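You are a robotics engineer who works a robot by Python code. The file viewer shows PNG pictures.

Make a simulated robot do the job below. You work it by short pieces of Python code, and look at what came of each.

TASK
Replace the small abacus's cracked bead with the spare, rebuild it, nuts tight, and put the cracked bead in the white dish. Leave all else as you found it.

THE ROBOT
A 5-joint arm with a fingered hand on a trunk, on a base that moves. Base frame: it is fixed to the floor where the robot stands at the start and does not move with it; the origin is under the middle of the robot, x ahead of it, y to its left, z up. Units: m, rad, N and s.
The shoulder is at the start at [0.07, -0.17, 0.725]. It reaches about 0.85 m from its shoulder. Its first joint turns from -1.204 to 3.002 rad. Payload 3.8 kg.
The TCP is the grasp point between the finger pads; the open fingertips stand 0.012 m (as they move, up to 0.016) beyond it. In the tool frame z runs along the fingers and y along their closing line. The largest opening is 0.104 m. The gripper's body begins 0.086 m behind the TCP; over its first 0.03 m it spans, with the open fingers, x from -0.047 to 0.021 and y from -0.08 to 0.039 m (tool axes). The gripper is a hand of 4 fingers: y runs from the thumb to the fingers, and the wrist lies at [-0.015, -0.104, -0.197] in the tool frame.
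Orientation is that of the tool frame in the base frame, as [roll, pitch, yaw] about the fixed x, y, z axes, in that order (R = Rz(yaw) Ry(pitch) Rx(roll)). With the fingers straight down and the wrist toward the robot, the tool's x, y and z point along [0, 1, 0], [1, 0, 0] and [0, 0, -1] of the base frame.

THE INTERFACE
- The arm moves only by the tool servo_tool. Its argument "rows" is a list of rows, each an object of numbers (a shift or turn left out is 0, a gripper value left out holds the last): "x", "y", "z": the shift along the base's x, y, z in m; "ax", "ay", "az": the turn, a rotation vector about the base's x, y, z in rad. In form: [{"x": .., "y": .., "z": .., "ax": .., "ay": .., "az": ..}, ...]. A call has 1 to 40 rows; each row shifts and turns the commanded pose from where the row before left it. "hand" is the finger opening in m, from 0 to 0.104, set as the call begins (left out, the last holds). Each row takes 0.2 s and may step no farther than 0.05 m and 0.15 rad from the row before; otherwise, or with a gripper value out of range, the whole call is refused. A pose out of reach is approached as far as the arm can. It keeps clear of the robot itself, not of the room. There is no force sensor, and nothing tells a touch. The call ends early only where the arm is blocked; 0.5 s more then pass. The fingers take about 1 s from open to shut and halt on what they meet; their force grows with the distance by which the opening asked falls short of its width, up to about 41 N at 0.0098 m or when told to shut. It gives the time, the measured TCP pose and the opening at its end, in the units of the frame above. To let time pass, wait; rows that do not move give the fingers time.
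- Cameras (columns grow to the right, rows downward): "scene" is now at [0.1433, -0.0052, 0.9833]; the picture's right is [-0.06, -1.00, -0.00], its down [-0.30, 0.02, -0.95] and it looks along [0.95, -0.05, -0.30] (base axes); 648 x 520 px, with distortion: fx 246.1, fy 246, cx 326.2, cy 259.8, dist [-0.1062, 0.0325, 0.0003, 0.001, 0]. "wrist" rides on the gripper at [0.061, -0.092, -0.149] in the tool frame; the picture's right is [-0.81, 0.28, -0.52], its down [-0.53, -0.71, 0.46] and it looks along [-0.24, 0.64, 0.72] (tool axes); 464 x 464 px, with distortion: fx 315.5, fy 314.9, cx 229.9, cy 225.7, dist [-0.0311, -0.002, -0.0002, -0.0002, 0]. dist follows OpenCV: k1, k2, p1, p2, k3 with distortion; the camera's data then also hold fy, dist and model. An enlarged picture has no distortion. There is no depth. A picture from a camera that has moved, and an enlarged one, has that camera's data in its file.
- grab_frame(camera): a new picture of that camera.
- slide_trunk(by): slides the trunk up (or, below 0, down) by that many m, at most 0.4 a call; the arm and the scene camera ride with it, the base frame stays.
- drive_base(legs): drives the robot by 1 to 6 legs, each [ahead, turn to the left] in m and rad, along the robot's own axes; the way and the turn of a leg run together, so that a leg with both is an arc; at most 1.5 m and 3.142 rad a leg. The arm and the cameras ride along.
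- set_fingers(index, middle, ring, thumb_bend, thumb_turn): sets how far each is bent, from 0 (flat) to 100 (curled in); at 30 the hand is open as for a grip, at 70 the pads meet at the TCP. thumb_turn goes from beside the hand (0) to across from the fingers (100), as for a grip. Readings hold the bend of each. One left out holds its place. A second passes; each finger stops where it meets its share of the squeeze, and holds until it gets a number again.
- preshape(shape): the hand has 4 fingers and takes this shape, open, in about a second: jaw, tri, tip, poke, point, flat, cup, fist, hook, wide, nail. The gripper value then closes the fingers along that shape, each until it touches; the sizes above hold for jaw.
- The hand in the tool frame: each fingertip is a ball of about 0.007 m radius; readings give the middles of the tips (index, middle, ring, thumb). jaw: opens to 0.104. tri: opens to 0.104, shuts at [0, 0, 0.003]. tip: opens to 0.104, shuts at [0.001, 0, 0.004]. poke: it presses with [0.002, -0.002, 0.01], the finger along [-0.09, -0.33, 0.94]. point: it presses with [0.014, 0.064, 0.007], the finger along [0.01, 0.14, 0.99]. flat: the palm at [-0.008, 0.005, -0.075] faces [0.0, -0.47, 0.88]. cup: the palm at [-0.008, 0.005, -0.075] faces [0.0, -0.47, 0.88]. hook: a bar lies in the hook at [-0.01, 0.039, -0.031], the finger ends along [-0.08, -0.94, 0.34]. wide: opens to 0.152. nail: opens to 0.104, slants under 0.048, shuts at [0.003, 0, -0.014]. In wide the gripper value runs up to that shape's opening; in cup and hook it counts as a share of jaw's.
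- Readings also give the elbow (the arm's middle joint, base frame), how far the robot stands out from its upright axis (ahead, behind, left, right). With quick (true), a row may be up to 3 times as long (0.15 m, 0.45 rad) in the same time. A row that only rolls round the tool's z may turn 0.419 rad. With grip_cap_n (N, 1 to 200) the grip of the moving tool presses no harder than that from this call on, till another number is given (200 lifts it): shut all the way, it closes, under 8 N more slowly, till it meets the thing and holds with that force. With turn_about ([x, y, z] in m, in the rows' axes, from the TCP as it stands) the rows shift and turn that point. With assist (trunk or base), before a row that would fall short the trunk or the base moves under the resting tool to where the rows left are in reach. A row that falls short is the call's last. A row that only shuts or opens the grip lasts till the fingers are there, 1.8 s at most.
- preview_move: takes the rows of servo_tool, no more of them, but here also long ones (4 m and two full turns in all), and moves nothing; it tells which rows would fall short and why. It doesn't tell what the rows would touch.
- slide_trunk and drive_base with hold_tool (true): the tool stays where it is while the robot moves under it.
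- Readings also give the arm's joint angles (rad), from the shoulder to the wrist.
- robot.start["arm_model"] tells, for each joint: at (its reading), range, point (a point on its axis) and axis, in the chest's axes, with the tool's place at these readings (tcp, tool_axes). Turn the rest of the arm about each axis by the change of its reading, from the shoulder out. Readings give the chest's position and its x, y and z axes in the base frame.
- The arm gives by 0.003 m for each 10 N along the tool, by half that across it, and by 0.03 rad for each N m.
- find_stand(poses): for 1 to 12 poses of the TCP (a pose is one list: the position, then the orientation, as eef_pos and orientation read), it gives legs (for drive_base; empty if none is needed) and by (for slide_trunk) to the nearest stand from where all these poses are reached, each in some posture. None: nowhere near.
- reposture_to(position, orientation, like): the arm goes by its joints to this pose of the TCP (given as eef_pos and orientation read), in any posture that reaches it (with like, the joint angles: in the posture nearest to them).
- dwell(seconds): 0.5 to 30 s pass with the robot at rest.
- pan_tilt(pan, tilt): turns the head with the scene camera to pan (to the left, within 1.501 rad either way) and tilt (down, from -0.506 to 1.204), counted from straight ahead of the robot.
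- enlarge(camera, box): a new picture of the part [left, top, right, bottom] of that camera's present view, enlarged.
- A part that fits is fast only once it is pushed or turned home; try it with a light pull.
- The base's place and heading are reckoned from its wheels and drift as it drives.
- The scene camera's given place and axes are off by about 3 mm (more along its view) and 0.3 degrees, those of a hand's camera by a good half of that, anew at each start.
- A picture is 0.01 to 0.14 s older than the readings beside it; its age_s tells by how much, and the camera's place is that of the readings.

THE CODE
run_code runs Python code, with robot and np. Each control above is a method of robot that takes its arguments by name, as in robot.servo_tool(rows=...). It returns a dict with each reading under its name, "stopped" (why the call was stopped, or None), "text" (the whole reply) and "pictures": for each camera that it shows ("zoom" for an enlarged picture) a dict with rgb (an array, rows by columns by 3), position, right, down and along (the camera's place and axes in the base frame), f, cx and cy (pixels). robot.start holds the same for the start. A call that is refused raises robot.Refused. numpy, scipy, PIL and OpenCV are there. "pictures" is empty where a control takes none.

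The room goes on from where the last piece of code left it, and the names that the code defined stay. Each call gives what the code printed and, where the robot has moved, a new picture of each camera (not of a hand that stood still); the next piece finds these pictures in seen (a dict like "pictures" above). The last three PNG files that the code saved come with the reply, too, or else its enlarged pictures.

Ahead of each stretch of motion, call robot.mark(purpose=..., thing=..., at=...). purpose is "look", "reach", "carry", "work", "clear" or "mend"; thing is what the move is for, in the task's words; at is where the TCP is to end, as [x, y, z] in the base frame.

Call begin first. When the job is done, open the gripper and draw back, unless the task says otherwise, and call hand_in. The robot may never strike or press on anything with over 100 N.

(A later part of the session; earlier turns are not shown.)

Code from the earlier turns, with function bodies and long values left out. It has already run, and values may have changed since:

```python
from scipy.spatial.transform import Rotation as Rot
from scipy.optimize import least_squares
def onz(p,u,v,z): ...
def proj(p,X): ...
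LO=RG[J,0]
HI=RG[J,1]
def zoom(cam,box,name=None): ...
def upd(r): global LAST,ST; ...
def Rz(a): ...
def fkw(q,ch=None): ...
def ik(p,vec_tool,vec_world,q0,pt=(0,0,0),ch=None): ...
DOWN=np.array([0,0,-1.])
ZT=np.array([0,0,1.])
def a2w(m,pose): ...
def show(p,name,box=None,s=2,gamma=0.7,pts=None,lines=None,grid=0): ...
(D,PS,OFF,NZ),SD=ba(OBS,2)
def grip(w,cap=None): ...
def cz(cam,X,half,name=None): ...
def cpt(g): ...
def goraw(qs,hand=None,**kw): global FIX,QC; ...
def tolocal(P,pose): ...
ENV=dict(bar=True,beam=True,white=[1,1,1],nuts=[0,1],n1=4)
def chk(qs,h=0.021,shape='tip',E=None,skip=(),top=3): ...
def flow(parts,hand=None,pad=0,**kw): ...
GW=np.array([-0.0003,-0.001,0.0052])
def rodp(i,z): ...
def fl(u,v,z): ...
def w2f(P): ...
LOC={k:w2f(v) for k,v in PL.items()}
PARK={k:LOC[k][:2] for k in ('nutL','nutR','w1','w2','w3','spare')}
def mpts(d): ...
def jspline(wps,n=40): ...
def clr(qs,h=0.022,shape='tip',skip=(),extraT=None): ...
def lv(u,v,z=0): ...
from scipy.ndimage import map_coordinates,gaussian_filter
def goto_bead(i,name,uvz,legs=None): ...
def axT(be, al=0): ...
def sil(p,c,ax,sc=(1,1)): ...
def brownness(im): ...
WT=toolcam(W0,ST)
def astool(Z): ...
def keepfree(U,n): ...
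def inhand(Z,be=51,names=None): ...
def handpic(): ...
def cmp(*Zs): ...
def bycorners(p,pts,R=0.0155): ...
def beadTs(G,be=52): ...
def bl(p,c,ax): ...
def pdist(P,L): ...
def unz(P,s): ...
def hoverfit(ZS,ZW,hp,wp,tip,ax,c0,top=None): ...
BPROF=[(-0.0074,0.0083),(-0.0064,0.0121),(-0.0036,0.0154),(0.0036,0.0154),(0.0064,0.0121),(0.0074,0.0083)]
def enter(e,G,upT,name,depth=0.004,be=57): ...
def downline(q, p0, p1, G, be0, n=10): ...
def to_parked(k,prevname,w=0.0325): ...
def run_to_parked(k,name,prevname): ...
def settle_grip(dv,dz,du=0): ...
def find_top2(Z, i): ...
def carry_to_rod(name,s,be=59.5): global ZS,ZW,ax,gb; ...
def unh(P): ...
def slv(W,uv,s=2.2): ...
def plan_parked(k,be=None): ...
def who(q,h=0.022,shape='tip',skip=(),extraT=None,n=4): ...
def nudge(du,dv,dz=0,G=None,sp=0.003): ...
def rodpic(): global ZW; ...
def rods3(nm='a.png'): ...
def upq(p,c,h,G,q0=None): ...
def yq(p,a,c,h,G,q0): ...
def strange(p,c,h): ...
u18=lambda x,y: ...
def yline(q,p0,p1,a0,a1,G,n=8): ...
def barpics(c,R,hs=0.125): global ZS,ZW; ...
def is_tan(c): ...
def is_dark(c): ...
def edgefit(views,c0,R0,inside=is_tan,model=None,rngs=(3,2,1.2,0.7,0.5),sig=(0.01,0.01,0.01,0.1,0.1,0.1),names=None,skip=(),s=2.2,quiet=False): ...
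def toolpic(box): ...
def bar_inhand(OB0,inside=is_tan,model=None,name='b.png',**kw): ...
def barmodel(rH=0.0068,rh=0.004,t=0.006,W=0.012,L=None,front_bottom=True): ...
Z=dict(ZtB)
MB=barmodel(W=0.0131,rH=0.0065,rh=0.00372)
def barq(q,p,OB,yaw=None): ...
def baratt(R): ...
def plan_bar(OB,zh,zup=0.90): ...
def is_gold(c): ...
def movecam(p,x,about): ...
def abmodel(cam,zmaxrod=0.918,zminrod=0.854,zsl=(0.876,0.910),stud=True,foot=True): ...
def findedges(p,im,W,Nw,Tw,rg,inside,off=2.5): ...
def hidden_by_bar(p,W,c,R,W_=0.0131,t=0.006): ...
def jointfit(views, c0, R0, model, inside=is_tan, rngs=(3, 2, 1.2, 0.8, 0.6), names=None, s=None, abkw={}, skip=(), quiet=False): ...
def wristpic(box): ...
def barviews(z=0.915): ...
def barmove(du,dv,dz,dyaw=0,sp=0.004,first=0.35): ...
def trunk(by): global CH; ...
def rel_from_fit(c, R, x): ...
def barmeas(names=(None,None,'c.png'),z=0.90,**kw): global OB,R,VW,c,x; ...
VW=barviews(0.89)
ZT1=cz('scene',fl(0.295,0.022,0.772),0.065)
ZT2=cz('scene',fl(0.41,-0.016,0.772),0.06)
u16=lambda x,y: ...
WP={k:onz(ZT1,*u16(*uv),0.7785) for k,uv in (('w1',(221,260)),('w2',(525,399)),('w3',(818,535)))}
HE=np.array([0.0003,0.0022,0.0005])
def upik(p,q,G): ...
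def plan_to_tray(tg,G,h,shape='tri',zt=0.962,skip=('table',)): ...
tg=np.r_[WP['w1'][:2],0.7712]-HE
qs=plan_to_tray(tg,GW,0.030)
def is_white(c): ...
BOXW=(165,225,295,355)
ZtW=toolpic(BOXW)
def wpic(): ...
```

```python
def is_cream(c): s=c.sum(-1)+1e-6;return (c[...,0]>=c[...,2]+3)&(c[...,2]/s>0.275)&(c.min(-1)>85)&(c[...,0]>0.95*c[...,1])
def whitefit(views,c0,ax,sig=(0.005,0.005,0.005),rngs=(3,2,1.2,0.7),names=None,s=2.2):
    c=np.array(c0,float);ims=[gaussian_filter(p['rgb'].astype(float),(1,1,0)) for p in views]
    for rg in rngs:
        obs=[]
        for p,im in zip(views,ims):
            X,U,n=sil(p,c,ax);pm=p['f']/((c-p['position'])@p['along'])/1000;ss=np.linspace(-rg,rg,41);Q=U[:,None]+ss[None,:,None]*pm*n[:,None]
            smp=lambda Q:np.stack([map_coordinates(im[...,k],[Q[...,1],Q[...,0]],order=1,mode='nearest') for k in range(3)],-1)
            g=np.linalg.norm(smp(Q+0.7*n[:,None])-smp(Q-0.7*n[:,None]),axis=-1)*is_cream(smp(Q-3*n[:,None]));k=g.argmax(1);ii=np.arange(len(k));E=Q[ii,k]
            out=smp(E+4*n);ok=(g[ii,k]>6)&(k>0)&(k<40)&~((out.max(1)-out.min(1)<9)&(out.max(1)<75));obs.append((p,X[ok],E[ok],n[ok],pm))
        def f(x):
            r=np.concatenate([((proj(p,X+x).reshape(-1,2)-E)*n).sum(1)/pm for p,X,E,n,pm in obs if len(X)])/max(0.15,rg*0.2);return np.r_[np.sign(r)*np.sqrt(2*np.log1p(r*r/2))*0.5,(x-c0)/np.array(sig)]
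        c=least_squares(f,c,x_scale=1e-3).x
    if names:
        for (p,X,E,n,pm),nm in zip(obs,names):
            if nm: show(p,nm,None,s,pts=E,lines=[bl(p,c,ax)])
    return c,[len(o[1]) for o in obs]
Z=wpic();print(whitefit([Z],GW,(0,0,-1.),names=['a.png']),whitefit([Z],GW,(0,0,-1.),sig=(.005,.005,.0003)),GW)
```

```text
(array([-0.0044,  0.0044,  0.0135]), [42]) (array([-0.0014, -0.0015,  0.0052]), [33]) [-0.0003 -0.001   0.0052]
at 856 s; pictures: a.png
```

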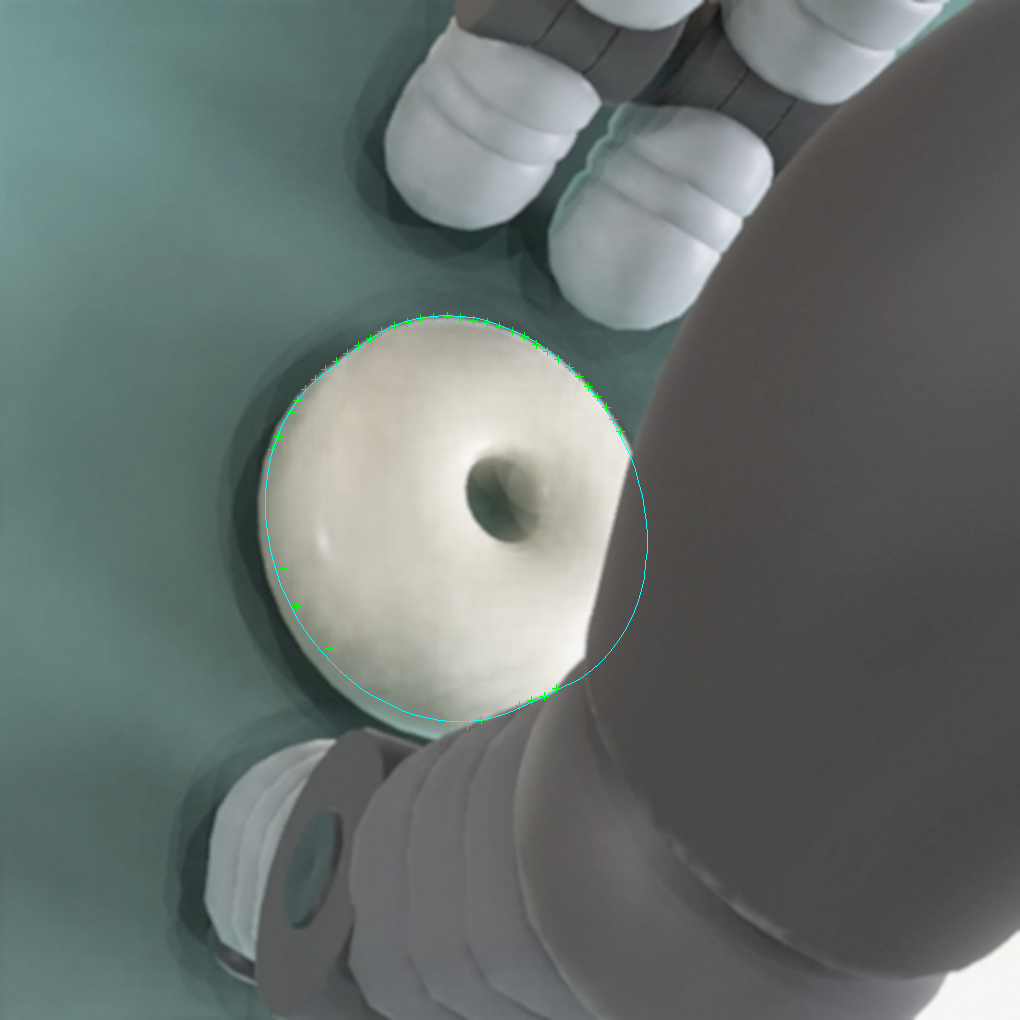

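```python
grip(0,2);print(LAST['fingertips'])
Z=wpic();show(Z,'a.png',None,2.2,grid=50,lines=[bl(Z,GW,(0,0,-1.))]);print(whitefit([Z],GW,(0,0,-1.),sig=(.005,.005,.0003)))
ZA=cz('scene',a2w((-0.055,0,0.91),PS[1]),0.06);ZB=cz('scene',a2w((0.055,0,0.91),PS[1]),0.06);M_=mpts(D)
show(ZA,'b.png',None,1.8,grid=50,pts=proj(ZA,np.array([a2w(M_[k],PS[1]) for k in ('SL','T1','T2')])));show(ZB,'c.png',None,1.8,grid=50,pts=proj(ZB,np.array([a2w(M_[k],PS[1]) for k in ('SR','T3','T2')])))
```

```text
t 857.2 grip 0 stop None p [ 0.7667 -0.3344  0.7761] op 0.0299 bend [58.0, 59.0, 95.0, 59.0, 100.0] tips [0.0089, 0.0215, 0.0042] [-0.0007, -0.0237, 0.0033]
[[0.0089, 0.0215, 0.0042], [-0.0093, 0.0218, 0.0033], [-0.0249, -0.0068, -0.0557], [-0.0007, -0.0237, 0.0033]]
(array([-0.001 , -0.0002,  0.0052]), [28])
at 857 s; pictures: scene, wrist, a.png, b.png, c.png
```

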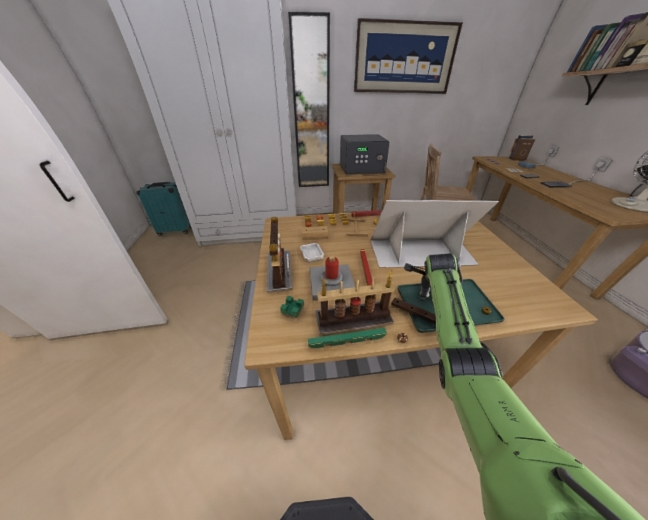

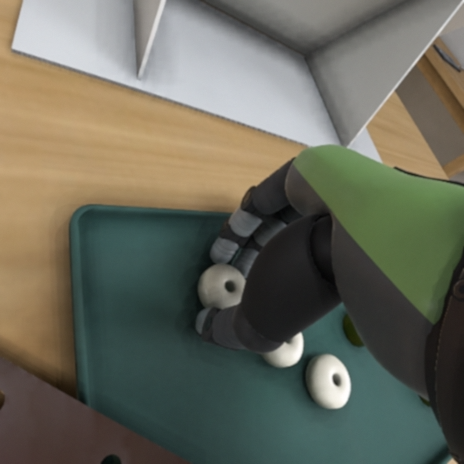

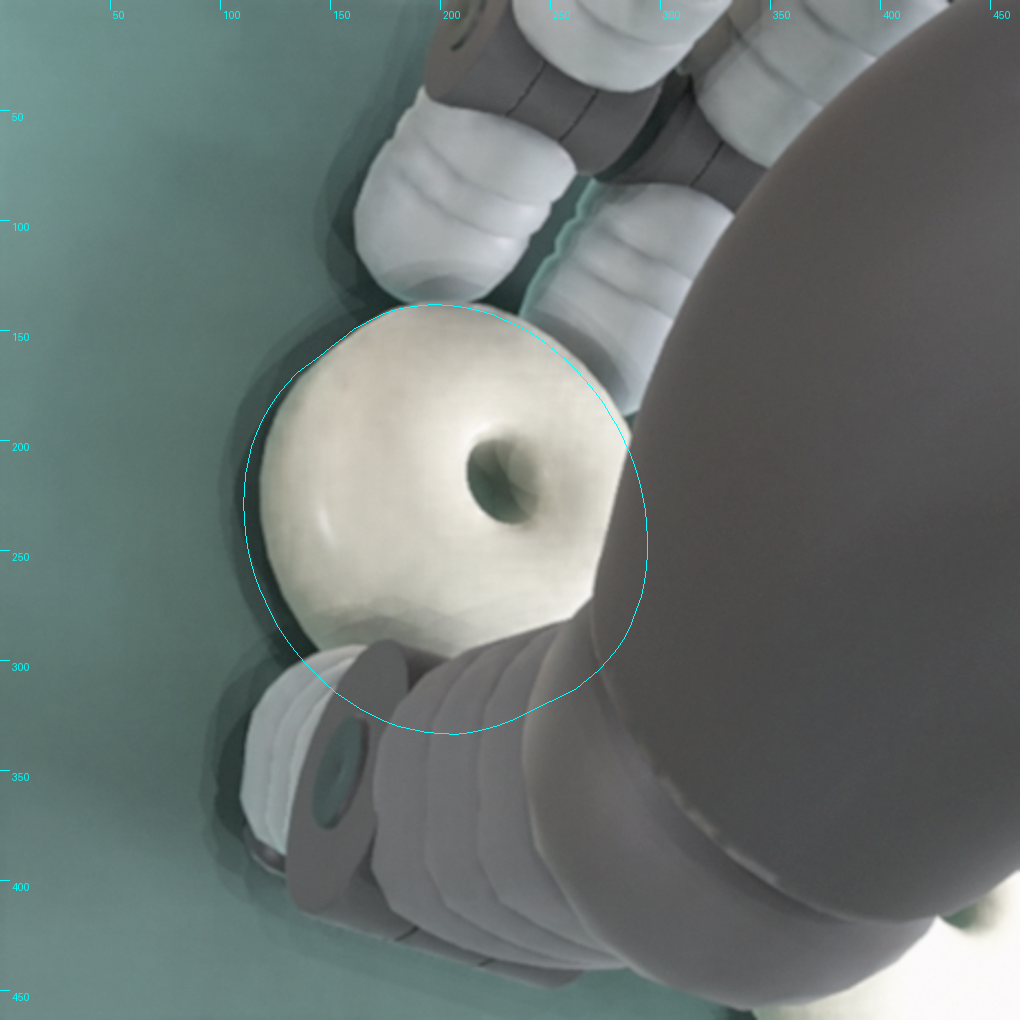

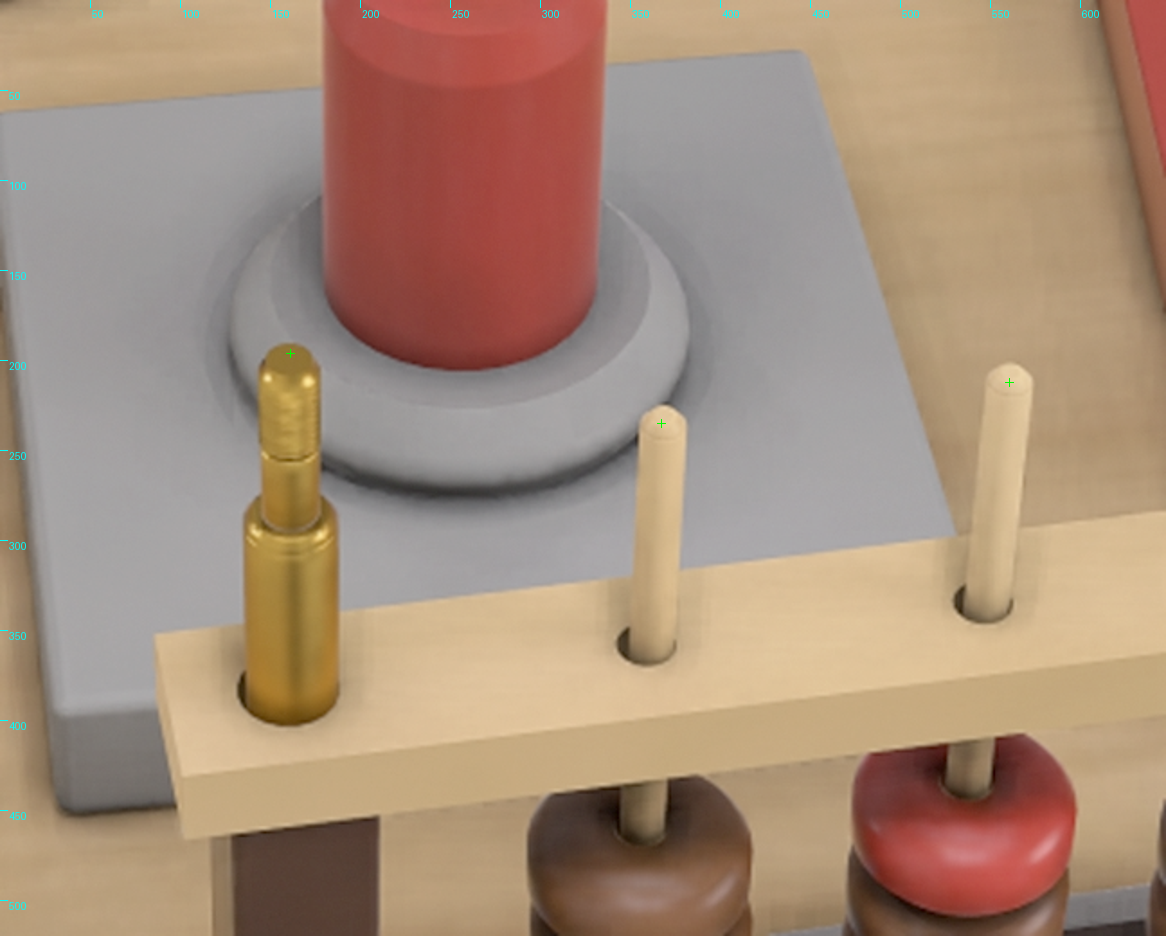

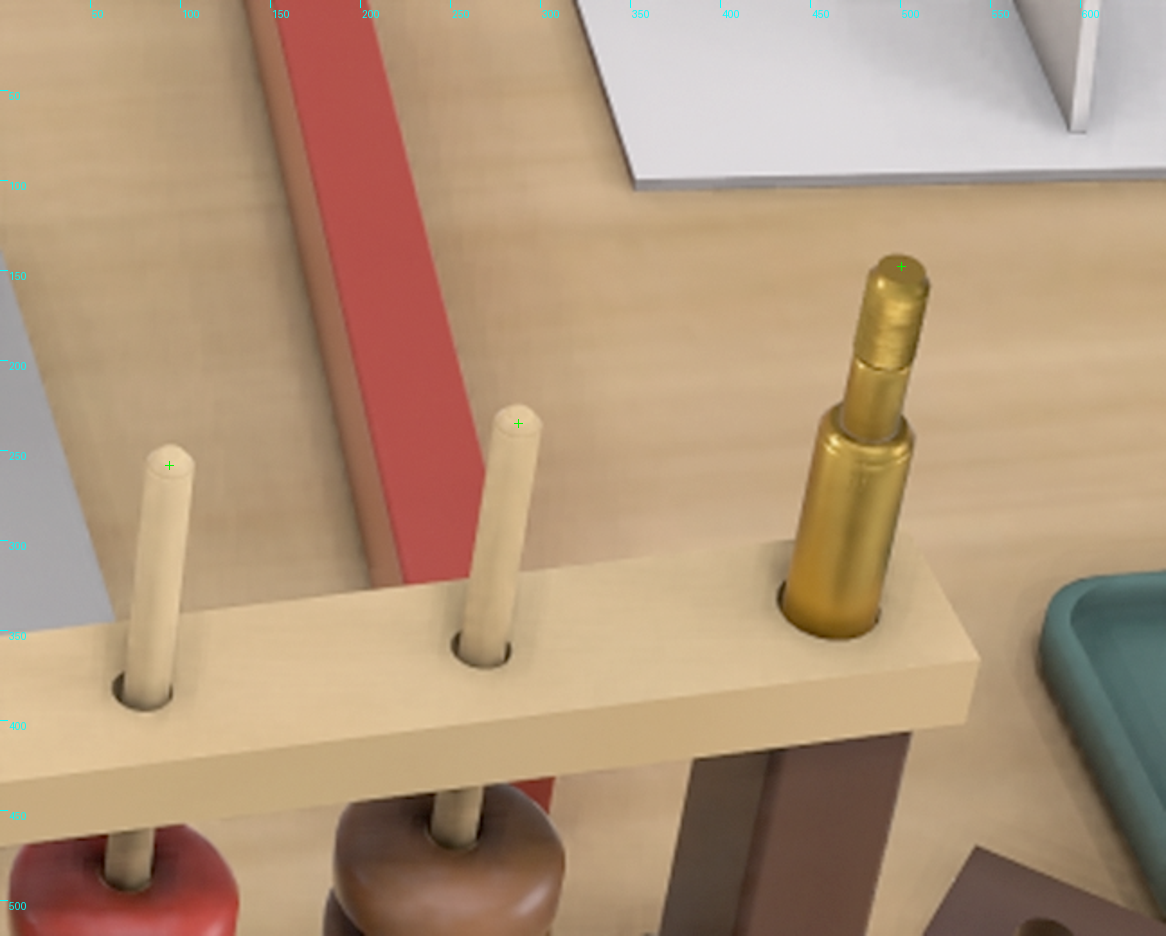

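```python
def whiteT(G): return np.array([np.r_[G+0.008*np.array([np.cos(a),np.sin(a),0]),0.0075] for a in np.linspace(0,2*np.pi,8,endpoint=False)])
def plan_from_tray(hov,G,h=0.022,shape='tri',zt=0.961,extra=None):
    p0=cpt(G);u1=tolocal(hov[None],PS[1])[0,0];rs=a2w((D['Ls']+0.005,0,zt),PS[1])
    W=[p0+[0,0,0.02],p0+[0,0,0.05],np.r_[rs[:2]*0.2+p0[:2]*0.8,0.88],np.r_[rs[:2]*0.7+p0[:2]*0.3,zt-0.010]]
    W+=([rs] if u1<0.07 else [])+([a2w((u1+0.025,0,max(0.951,hov[2]+0.009)),PS[1])] if u1<0.03 else [])+[hov+[0,0,0.017 if 0.03<u1<0.07 else 0.007],hov]
    V=[];q=QC
    for p in W: q=upik(p,q,G);V.append(q)
    qs=jspline([QC]+V,48);c=clr(qs[4:],h,shape,extraT=extra);print((c*1000).round(0),np.minimum(np.array(qs)-LO,HI-np.array(qs)).min().round(3));assert c.min()>0.003;return qs
Gw=np.array([-0.0008,-0.0005,0.0052])
def white_to_rod(i):
    qs=plan_from_tray(rodp(i,0.9365)-HE,Gw,extra=whiteT(Gw))
    robot.mark(purpose='carry',thing='white bead',at=[float(v) for v in fkw(qs[-1])[0]+[0,0,-0.043]])
    flow([(qs[:3],0.01),(qs[3:43],0.032),(qs[43:],0.007)]);print(LAST['fingertips'])
def white_meas(i):
    global VW
    c0=cpt(Gw);VW=[(wristpic((10,150,200,340)),0),(wristpic((190,260,380,450)),0),(cz('scene',a2w(((i-1)*D['Lr']-0.03,0,0.912),PS[1]),0.07),1)]
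    cb,Rb,x=jointfit(VW,a2w((0,0,0.877),PS[1]),Rz(PS[1][2]),MB,quiet=True,rngs=(3,2,1.2,0.8,0.6),abkw=dict(zminrod=0.902,zsl=(0.886,0.911),foot=False))
    about=a2w((0,0,0.92),PS[1]);W=movecam(wristpic(BOXW),x[:6],about);S=movecam(cz('scene',c0,0.035),x[6:12],about)
    c,n=whitefit([W,S],c0+x[:3],-fkw(QC)[1][:,2],sig=(.003,.003,.003),names=['a.png','b.png'],s=1.8)
    e=tolocal(c[None],PS[1])[0]-[(i-1)*D['Lr'],0,0.923+0.0075];print('hand error',(x[:3]*1000).round(1),'bead off rod (u,v,gap) mm',(e*1000).round(2),n);return e
white_to_rod(0);e=white_meas(0)
```

```text
[21. 26. 32. 37. 42. 47. 51. 54. 58. 63. 69. 74. 81. 88. 88. 81. 74. 67. 60. 53. 46. 40. 34. 29. 24. 19. 15. 13. 12. 11. 11. 19. 26. 26. 24. 23. 22.
 22. 19. 16. 14. 12.  9.  6.] 0.098
t 861.8 n 20 stop None p [ 0.76   -0.0171  0.9405] err [-0.   2.  -0.7] bend [60.0, 60.0, 97.0, 61.0, 100.0] tip [0.0087, 0.019, 0.0031]
[[0.0087, 0.019, 0.0031], [-0.0079, 0.02, 0.0042], [-0.0253, -0.0072, -0.0589], [-0.0005, -0.0207, 0.0025]]
underside holes du [-0.58 -0.59 -0.59 -0.59 -0.59] dv [ 0.84  0.52  0.22 -0.09 -0.4 ] z [0.8714 0.8714 0.8715] att [-0.03  0.31 -0.38]
hand error [0.9 1.6 1.7] bead off rod (u,v,gap) mm [1.36 4.3  2.99] [35, 34]
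at 862 s; pictures: scene, wrist, a.png, b.png
```

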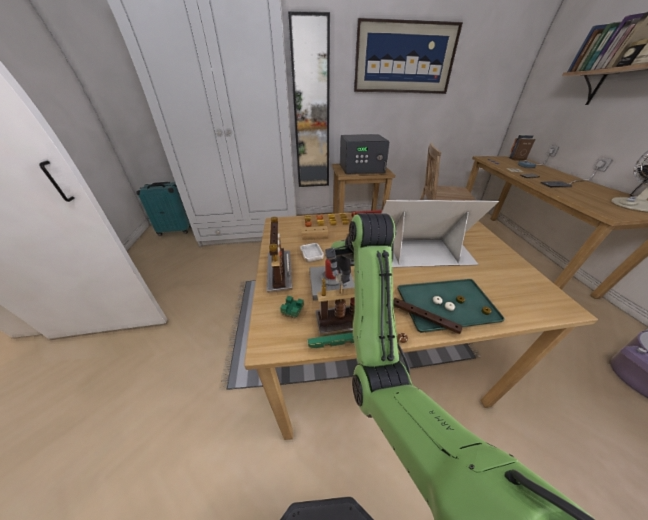

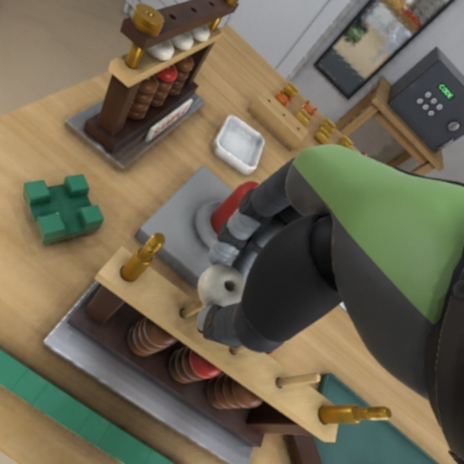

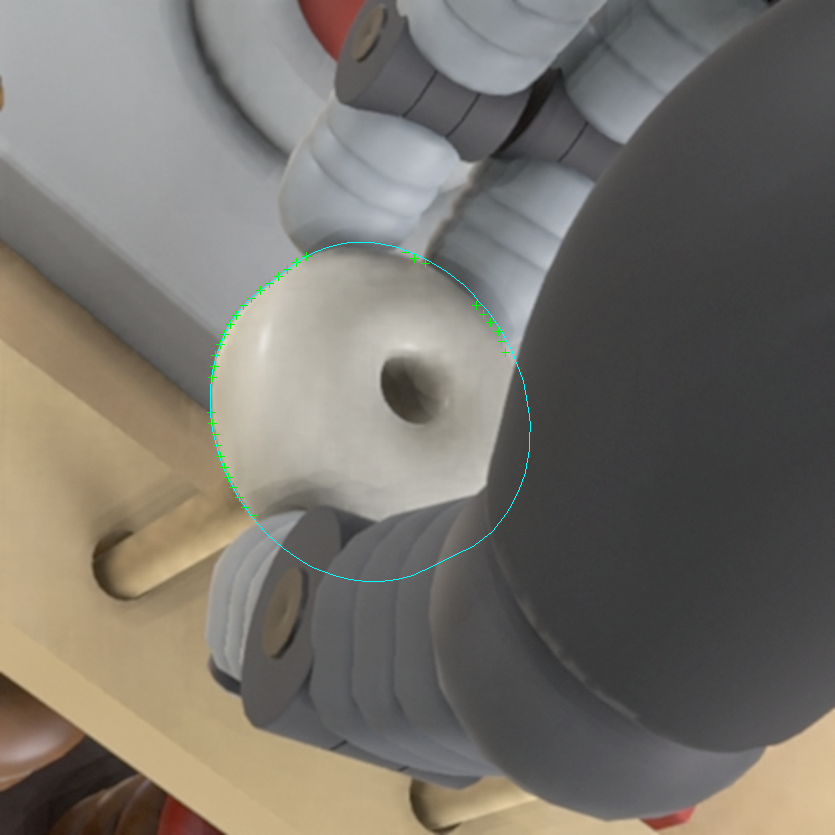

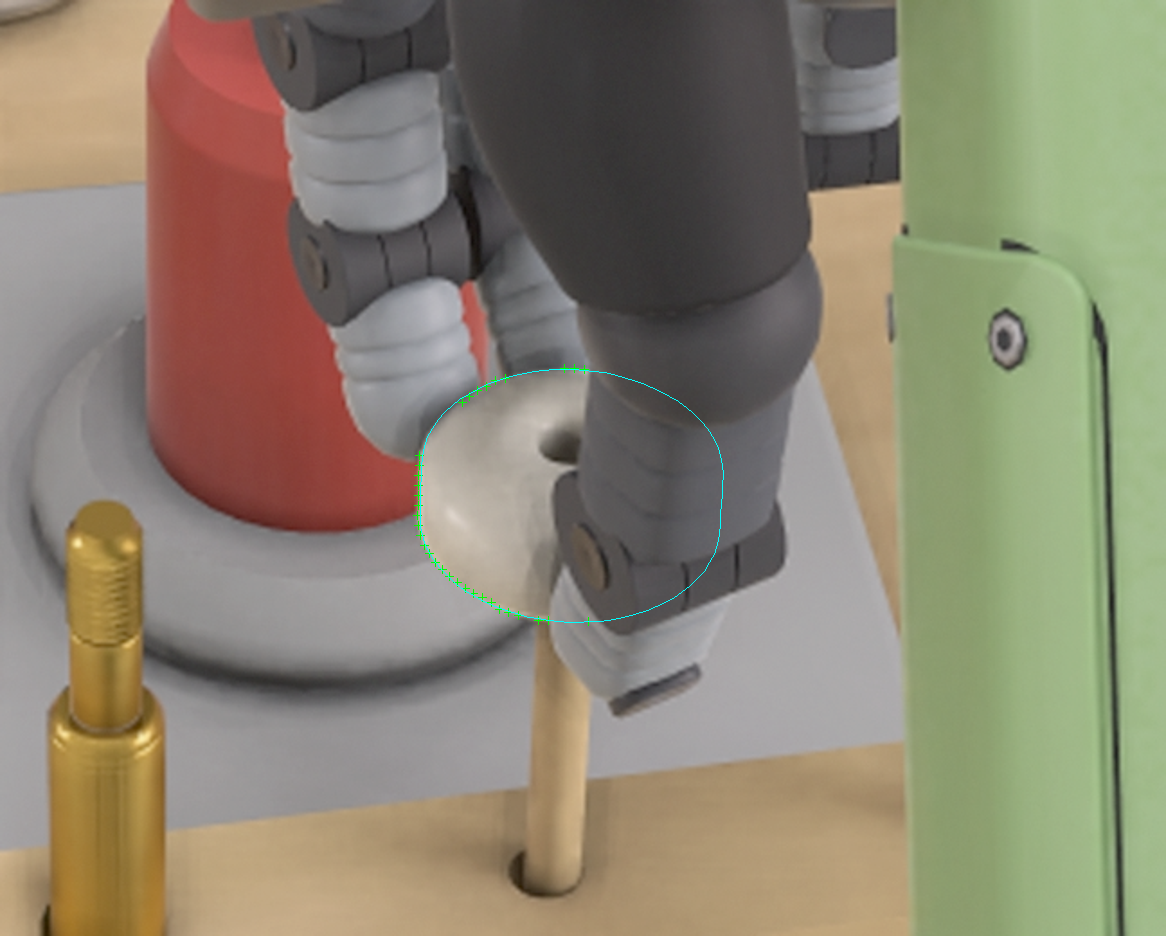

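```python
def white_meas(i,zin=0.0045):
    global VW
    Gp=np.array([-0.0003,0.0,zin]);c0=cpt(Gp);VW=[(wristpic((10,150,200,340)),0),(wristpic((190,260,380,450)),0),(cz('scene',a2w(((i-1)*D['Lr']-0.03,0,0.912),PS[1]),0.07),1)]
    cb,Rb,x=jointfit(VW,a2w((0,0,0.877),PS[1]),Rz(PS[1][2]),MB,quiet=True,rngs=(3,2,1.2,0.8,0.6),abkw=dict(zminrod=0.902,zsl=(0.886,0.911),foot=False))
    about=a2w((0,0,0.92),PS[1]);W=movecam(wristpic(BOXW),x[:6],about);S=movecam(cz('scene',c0,0.035),x[6:12],about)
    c1=about+Rot.from_rotvec(x[3:6]).as_matrix()@(c0-about)+x[:3];off=lambda c:tolocal(c[None],PS[1])[0]-[(i-1)*D['Lr'],0,0.923+0.0075]
    c,n=whitefit([W,S],c1,-fkw(QC)[1][:,2],sig=(.002,.002,.0002),names=['a.png','b.png'],s=1.5)
    e=off(c);print('hand error',(x[:3]*1000).round(1),'by hand',(off(c1)*1000).round(2),'bead off rod (u,v,gap) mm',(e*1000).round(2),n);return (e+off(c1))/2
e=white_meas(0)
```

```text
underside holes du [-0.58 -0.58 -0.58 -0.59 -0.59] dv [ 0.87  0.54  0.23 -0.09 -0.41] z [0.8715 0.8715 0.8715] att [-0.02  0.27 -0.39]
hand error [0.9 1.6 1.8] by hand [-0.01  1.17  7.97] bead off rod (u,v,gap) mm [-0.08 -0.64  7.92] [22, 29]
at 862 s; pictures: a.png, b.png
```

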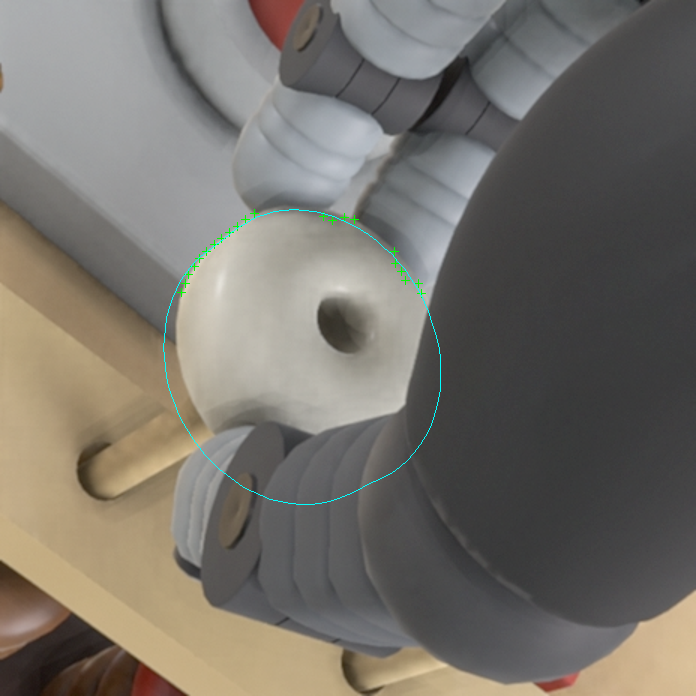

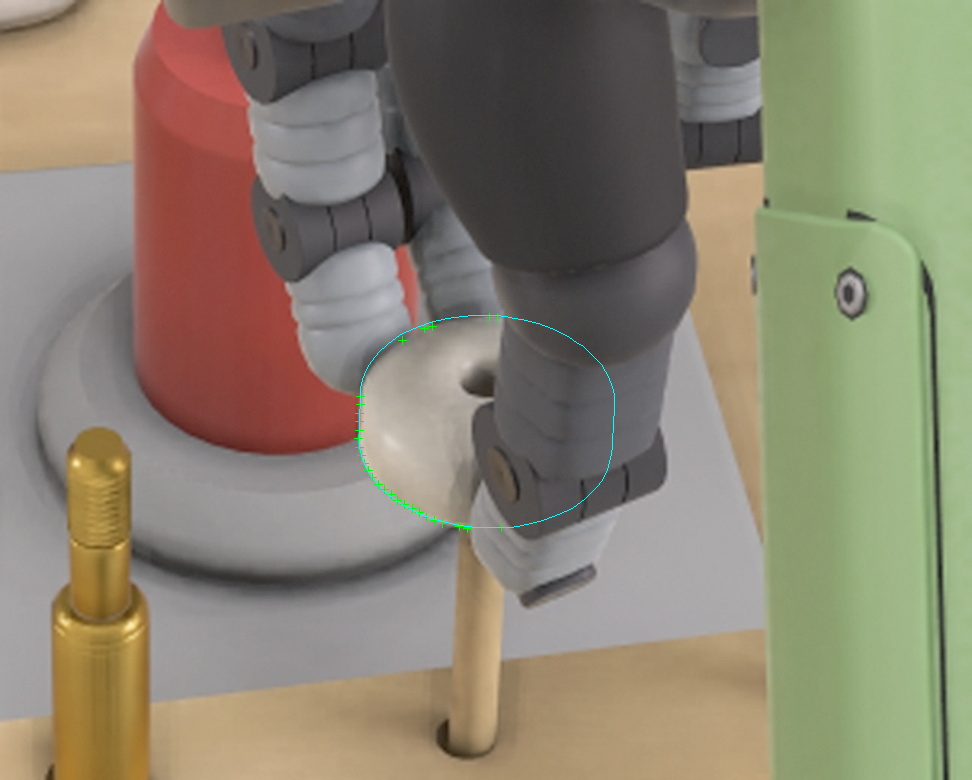

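```python
print(BPROF)
def sizefit(p,c0,zf=0.764):
    im=gaussian_filter(p['rgb'].astype(float),(1,1,0));x=np.r_[c0[:2],1,1]
    for rg in (2,1.2,0.7):
        c=np.r_[x[:2],zf+0.0075*x[3]];X,U,n=sil(p,c,(0,0,1),x[2:]);pm=p['f']/((c-p['position'])@p['along'])/1000;ss=np.linspace(-rg,rg,41);Q=U[:,None]+ss[None,:,None]*pm*n[:,None]
        smp=lambda Q:np.stack([map_coordinates(im[...,k],[Q[...,1],Q[...,0]],order=1,mode='nearest') for k in range(3)],-1)
        g=np.linalg.norm(smp(Q+0.7*n[:,None])-smp(Q-0.7*n[:,None]),axis=-1);E=Q[np.arange(len(Q)),g.argmax(1)];X0=X/np.r_[x[2],x[2],x[3]]
        f=lambda x:((proj(p,X0*np.r_[x[2],x[2],x[3]]+np.r_[x[:2],zf+0.0075*x[3]])-E)*n).sum(1)/pm
        r=least_squares(f,x,x_scale=[1e-3,1e-3,.01,.01]);x=r.x
    return x,np.sqrt(np.mean(r.fun**2)).round(2)
for k in ('w1','w2','w3'): print(k,sizefit(ZT1,WP[k]),WP[k])
```

```text
[(-0.0074, 0.0083), (-0.0064, 0.0121), (-0.0036, 0.0154), (0.0036, 0.0154), (0.0064, 0.0121), (0.0074, 0.0083)]
w1 (array([ 0.7661, -0.3307,  0.988 ,  1.0645]), 0.13) [ 0.7662 -0.3311  0.7785]
w2 (array([ 0.727 , -0.3559,  0.9893,  1.0582]), 0.14) [ 0.7271 -0.3562  0.7785]
w3 (array([ 0.6913, -0.3787,  0.9884,  1.0612]), 0.14) [ 0.6912 -0.3787  0.7785]
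at 862 s; pictures: none, as the robot has not moved
```

```python
def upmove(d,G,first=0.35,n=6):
    p0=cpt(G);qs=[];q=QC
    for s in np.linspace(0,1,n+1)[1:]:
        b=min(1,s/first);q=upik(p0+np.array(d)*[b,b,s],q,G);qs.append(q)
    return qs
Z0=wpic()
flow([(upmove(lv(-0.0003,-0.001,-0.013),Gw),0.003)]);print(LAST['fingertips'])
Z1=wpic();cmp(Z0,Z1);show(cz('scene',rodp(0,0.92),0.035),'b.png',None,1.3)
```

```text
t 863.1 n 5 stop None p [ 0.7592 -0.0185  0.9282] err [ 0.1  0.1 -0. ] bend [60.0, 60.0, 97.0, 61.0, 100.0] tip [0.0087, 0.019, 0.0031]
[[0.0087, 0.019, 0.0031], [-0.0079, 0.02, 0.0042], [-0.0253, -0.0072, -0.0589], [-0.0005, -0.0207, 0.0025]]
at 863 s; pictures: scene, wrist, a.png, b.png
```

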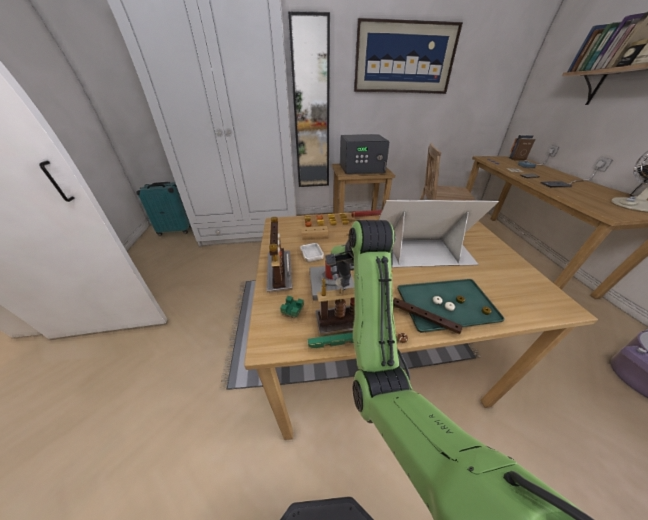

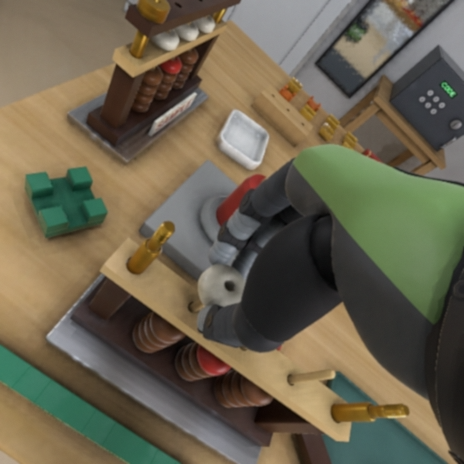

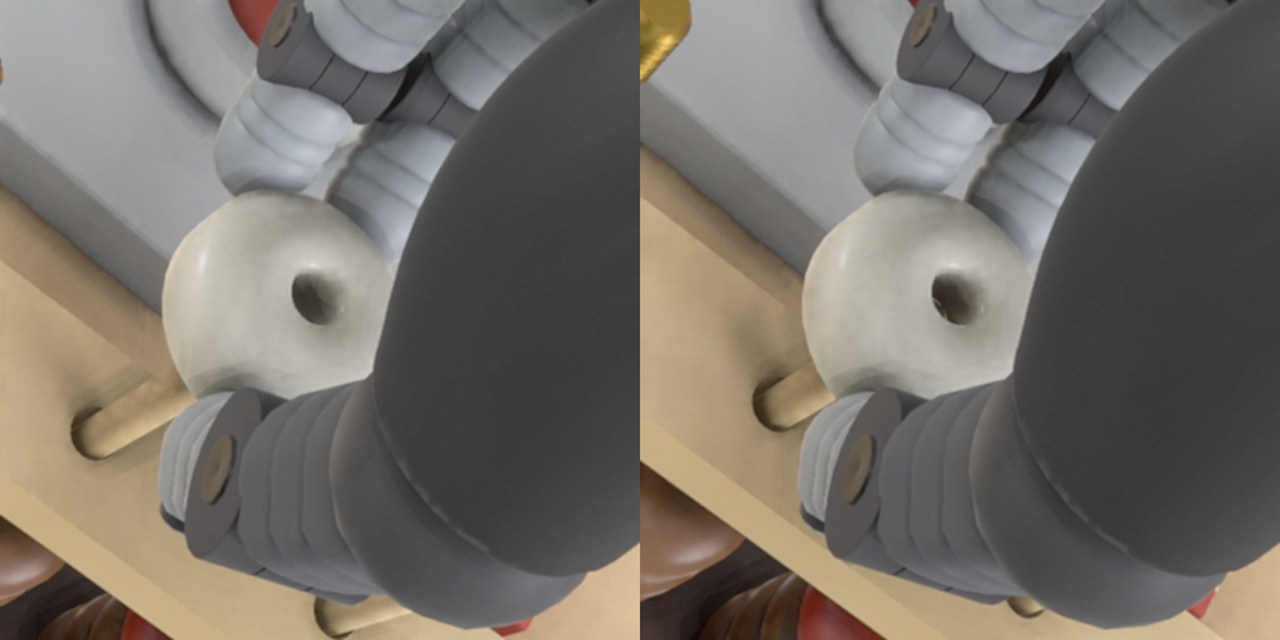

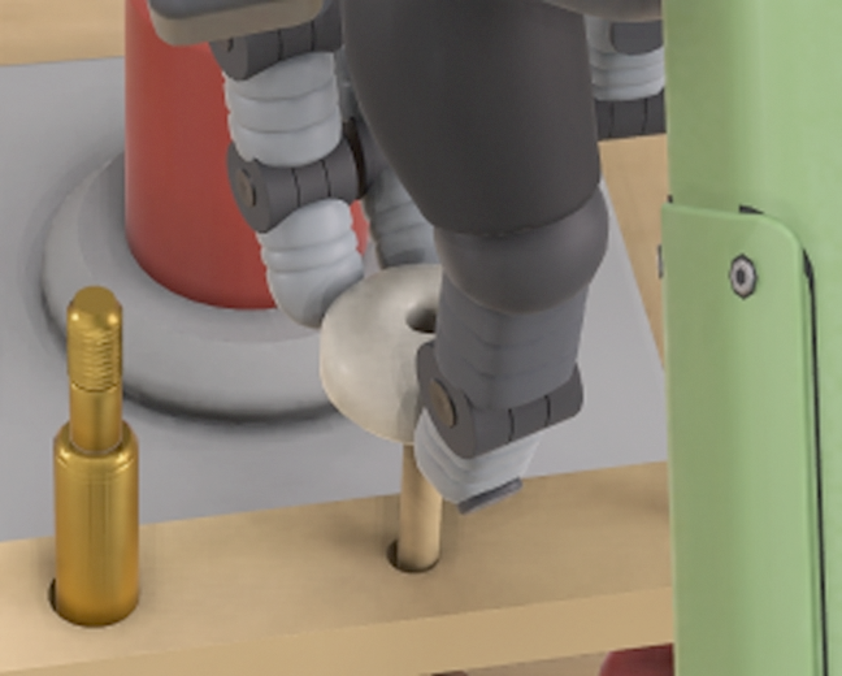

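```python
def white_down(i,z=0.8925):
    flow([(upmove([0,0,z-cpt(Gw)[2]],Gw),0.007)]);Za=wpic()
    robot.mark(purpose='clear',thing='white bead',at=[float(v) for v in fkw(QC)[0]+[0,0,0.06]]);grip(0.045,2);ENV['white'][i]=1;return Za,wpic()
def next_white(k):
    tg=np.r_[WP[k][:2],0.7703]-HE;PARK.pop(k,None)
    p0=cpt(GW);q1=upmove([0,0,0.02],GW,n=3);Q0=QC.copy()
    globals()['QC']=q1[-1]
    try: qs=plan_to_tray(tg,GW,0.030)
    finally: globals()['QC']=Q0
    robot.mark(purpose='reach',thing='white bead',at=[float(v) for v in fkw(qs[-1])[0]])
    flow([(q1,0.016),(qs[:42],0.034),(qs[42:],0.009)])
    Z=wpic();show(Z,'b.png',None,1.6,grid=50,lines=[bl(Z,GW,(0,0,-1.))])
Za,Zb=white_down(0);cmp(Za,Zb)
next_white('w2');show(cz('scene',rodp(1,0.89),0.11),'c.png',None,1.5)
```

```text
t 864.5 n 5 stop None p [ 0.7599 -0.0192  0.8978] err [ 0.8 -0.6  0.1] bend [60.0, 60.0, 97.0, 61.0, 100.0] tip [0.0087, 0.019, 0.0031]
t 865.9 grip 0.045 stop None p [ 0.7598 -0.0192  0.898 ] op 0.0423 bend [52.0, 52.0, 95.0, 54.0, 100.0] tips [0.009, 0.0283, 0.0038] [0.0003, -0.0306, 0.0034]
[(20.0, 'curl', 'p_w3', 47), (20.1, 'middle', 'white1', 0), (20.3, 'index', 'rod1', 0), (25.2, 'thumb', 'postR', 17)] 0.089
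t 870.5 n 21 stop None p [ 0.7285 -0.36    0.7763] err [ 0.8 -1.   1.3] bend [52.0, 52.0, 95.0, 54.0, 100.0] tip [0.009, 0.0283, 0.0038]
at 870 s; pictures: scene, wrist, a.png, b.png, c.png
```

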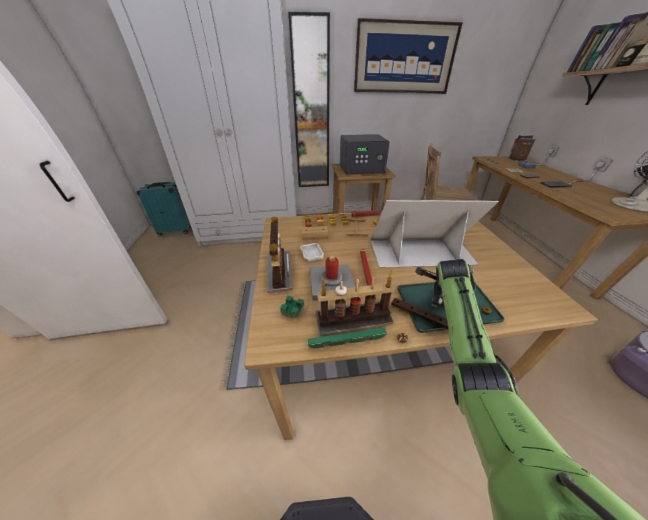

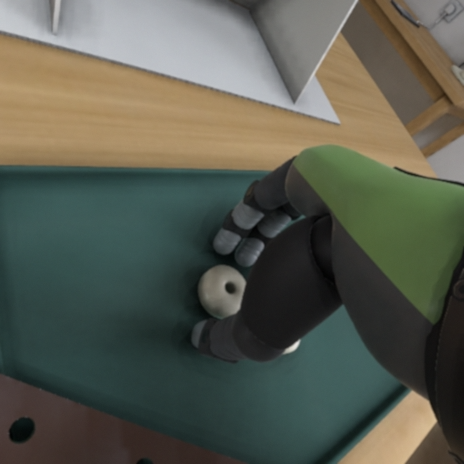

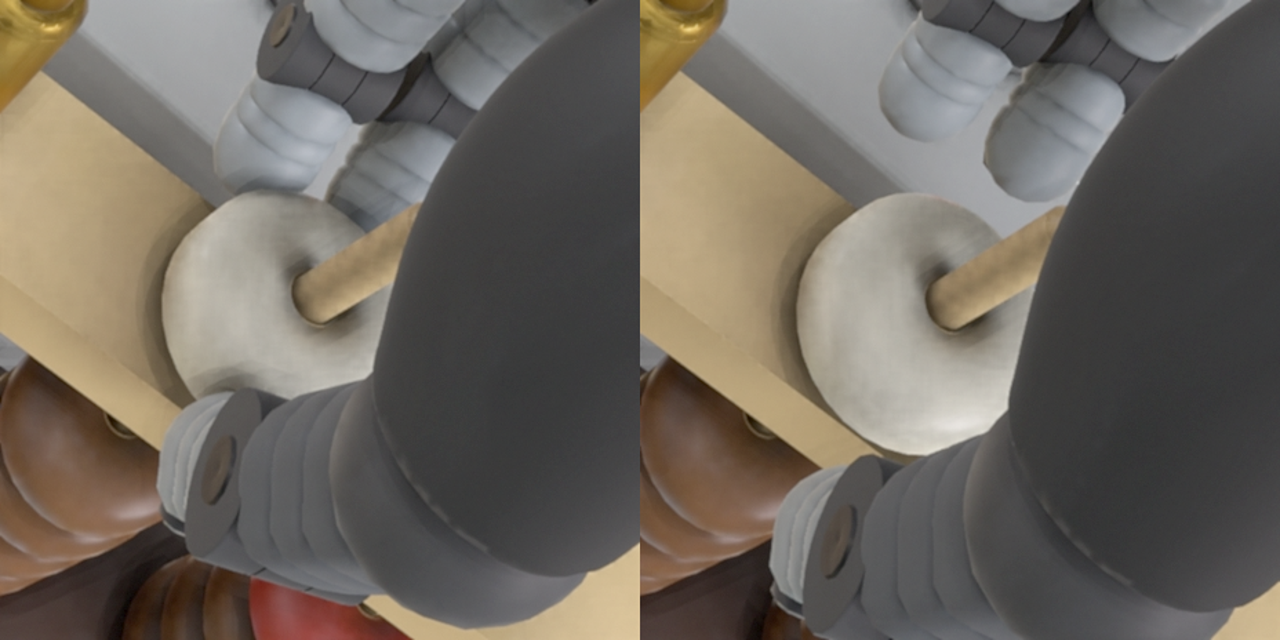

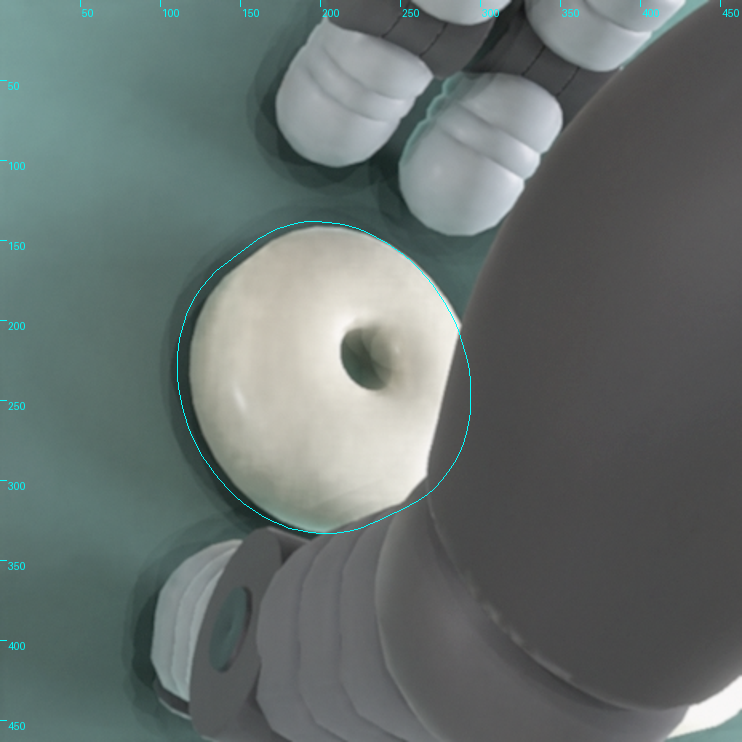

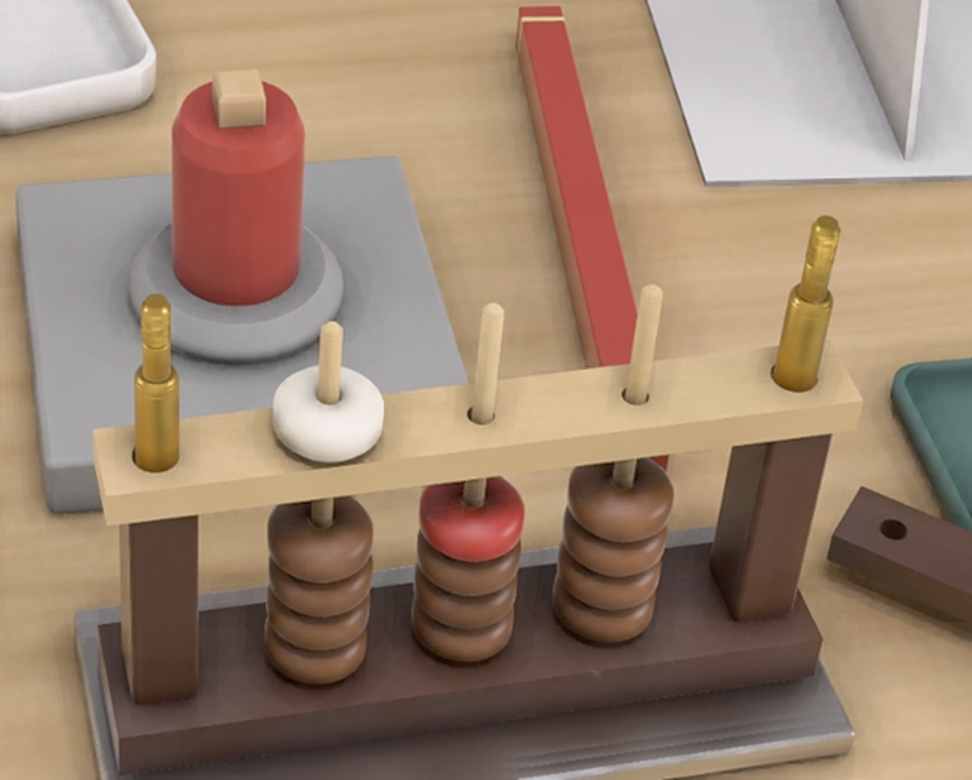

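```python
HE2=np.array([0.0013,0.0018,0.0005])
def white_to_rod(i):
    grip(0,2)
    qs=plan_from_tray(rodp(i,0.9360)-HE2,Gw,extra=whiteT(Gw))
    robot.mark(purpose='carry',thing='white bead',at=[float(v) for v in fkw(qs[-1])[0]+[0,0,-0.043]])
    flow([(qs[:3],0.008),(qs[3:43],0.032),(qs[43:],0.007)]);print(LAST['fingertips'])
white_to_rod(1);e=white_meas(1)
```

```text
t 871.2 grip 0 stop None p [ 0.7279 -0.3579  0.7764] op 0.0262 bend [60.0, 59.0, 95.0, 60.0, 100.0] tips [0.0091, 0.0202, 0.0042] [0.0007, -0.0228, 0.0041]
[ 17.  21.  26.  31.  37.  43.  50.  58.  66.  74.  77.  81.  85.  90.  96. 103.  97.  89.  81.  72.  64.  56.  49.  42.  34.  26.  20.  14.  11.
  12.  12.  12.  15.  21.  25.  23.  22.  21.  18.  16.  14.  11.   8.   5.] 0.098
t 875.5 n 19 stop None p [ 0.7522 -0.0639  0.9396] err [-0.8  0.2 -1.1] bend [63.0, 60.0, 97.0, 60.0, 100.0] tip [0.0084, 0.0163, 0.0035]
[[0.0084, 0.0163, 0.0035], [-0.0076, 0.02, 0.0044], [-0.0255, -0.0074, -0.0591], [0.0006, -0.0216, 0.0027]]
underside holes du [-0.64 -0.64 -0.65 -0.65 -0.66] dv [ 0.91  0.55  0.21 -0.13 -0.49] z [0.8705 0.8716 0.8726] att [-0.63  0.39 -0.43]
hand error [0.3 1.9 1.3] by hand [-0.62 -0.58  6.98] bead off rod (u,v,gap) mm [ 1.82 -1.44  6.83] [29, 23]
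at 876 s; pictures: scene, wrist, a.png, b.png
```

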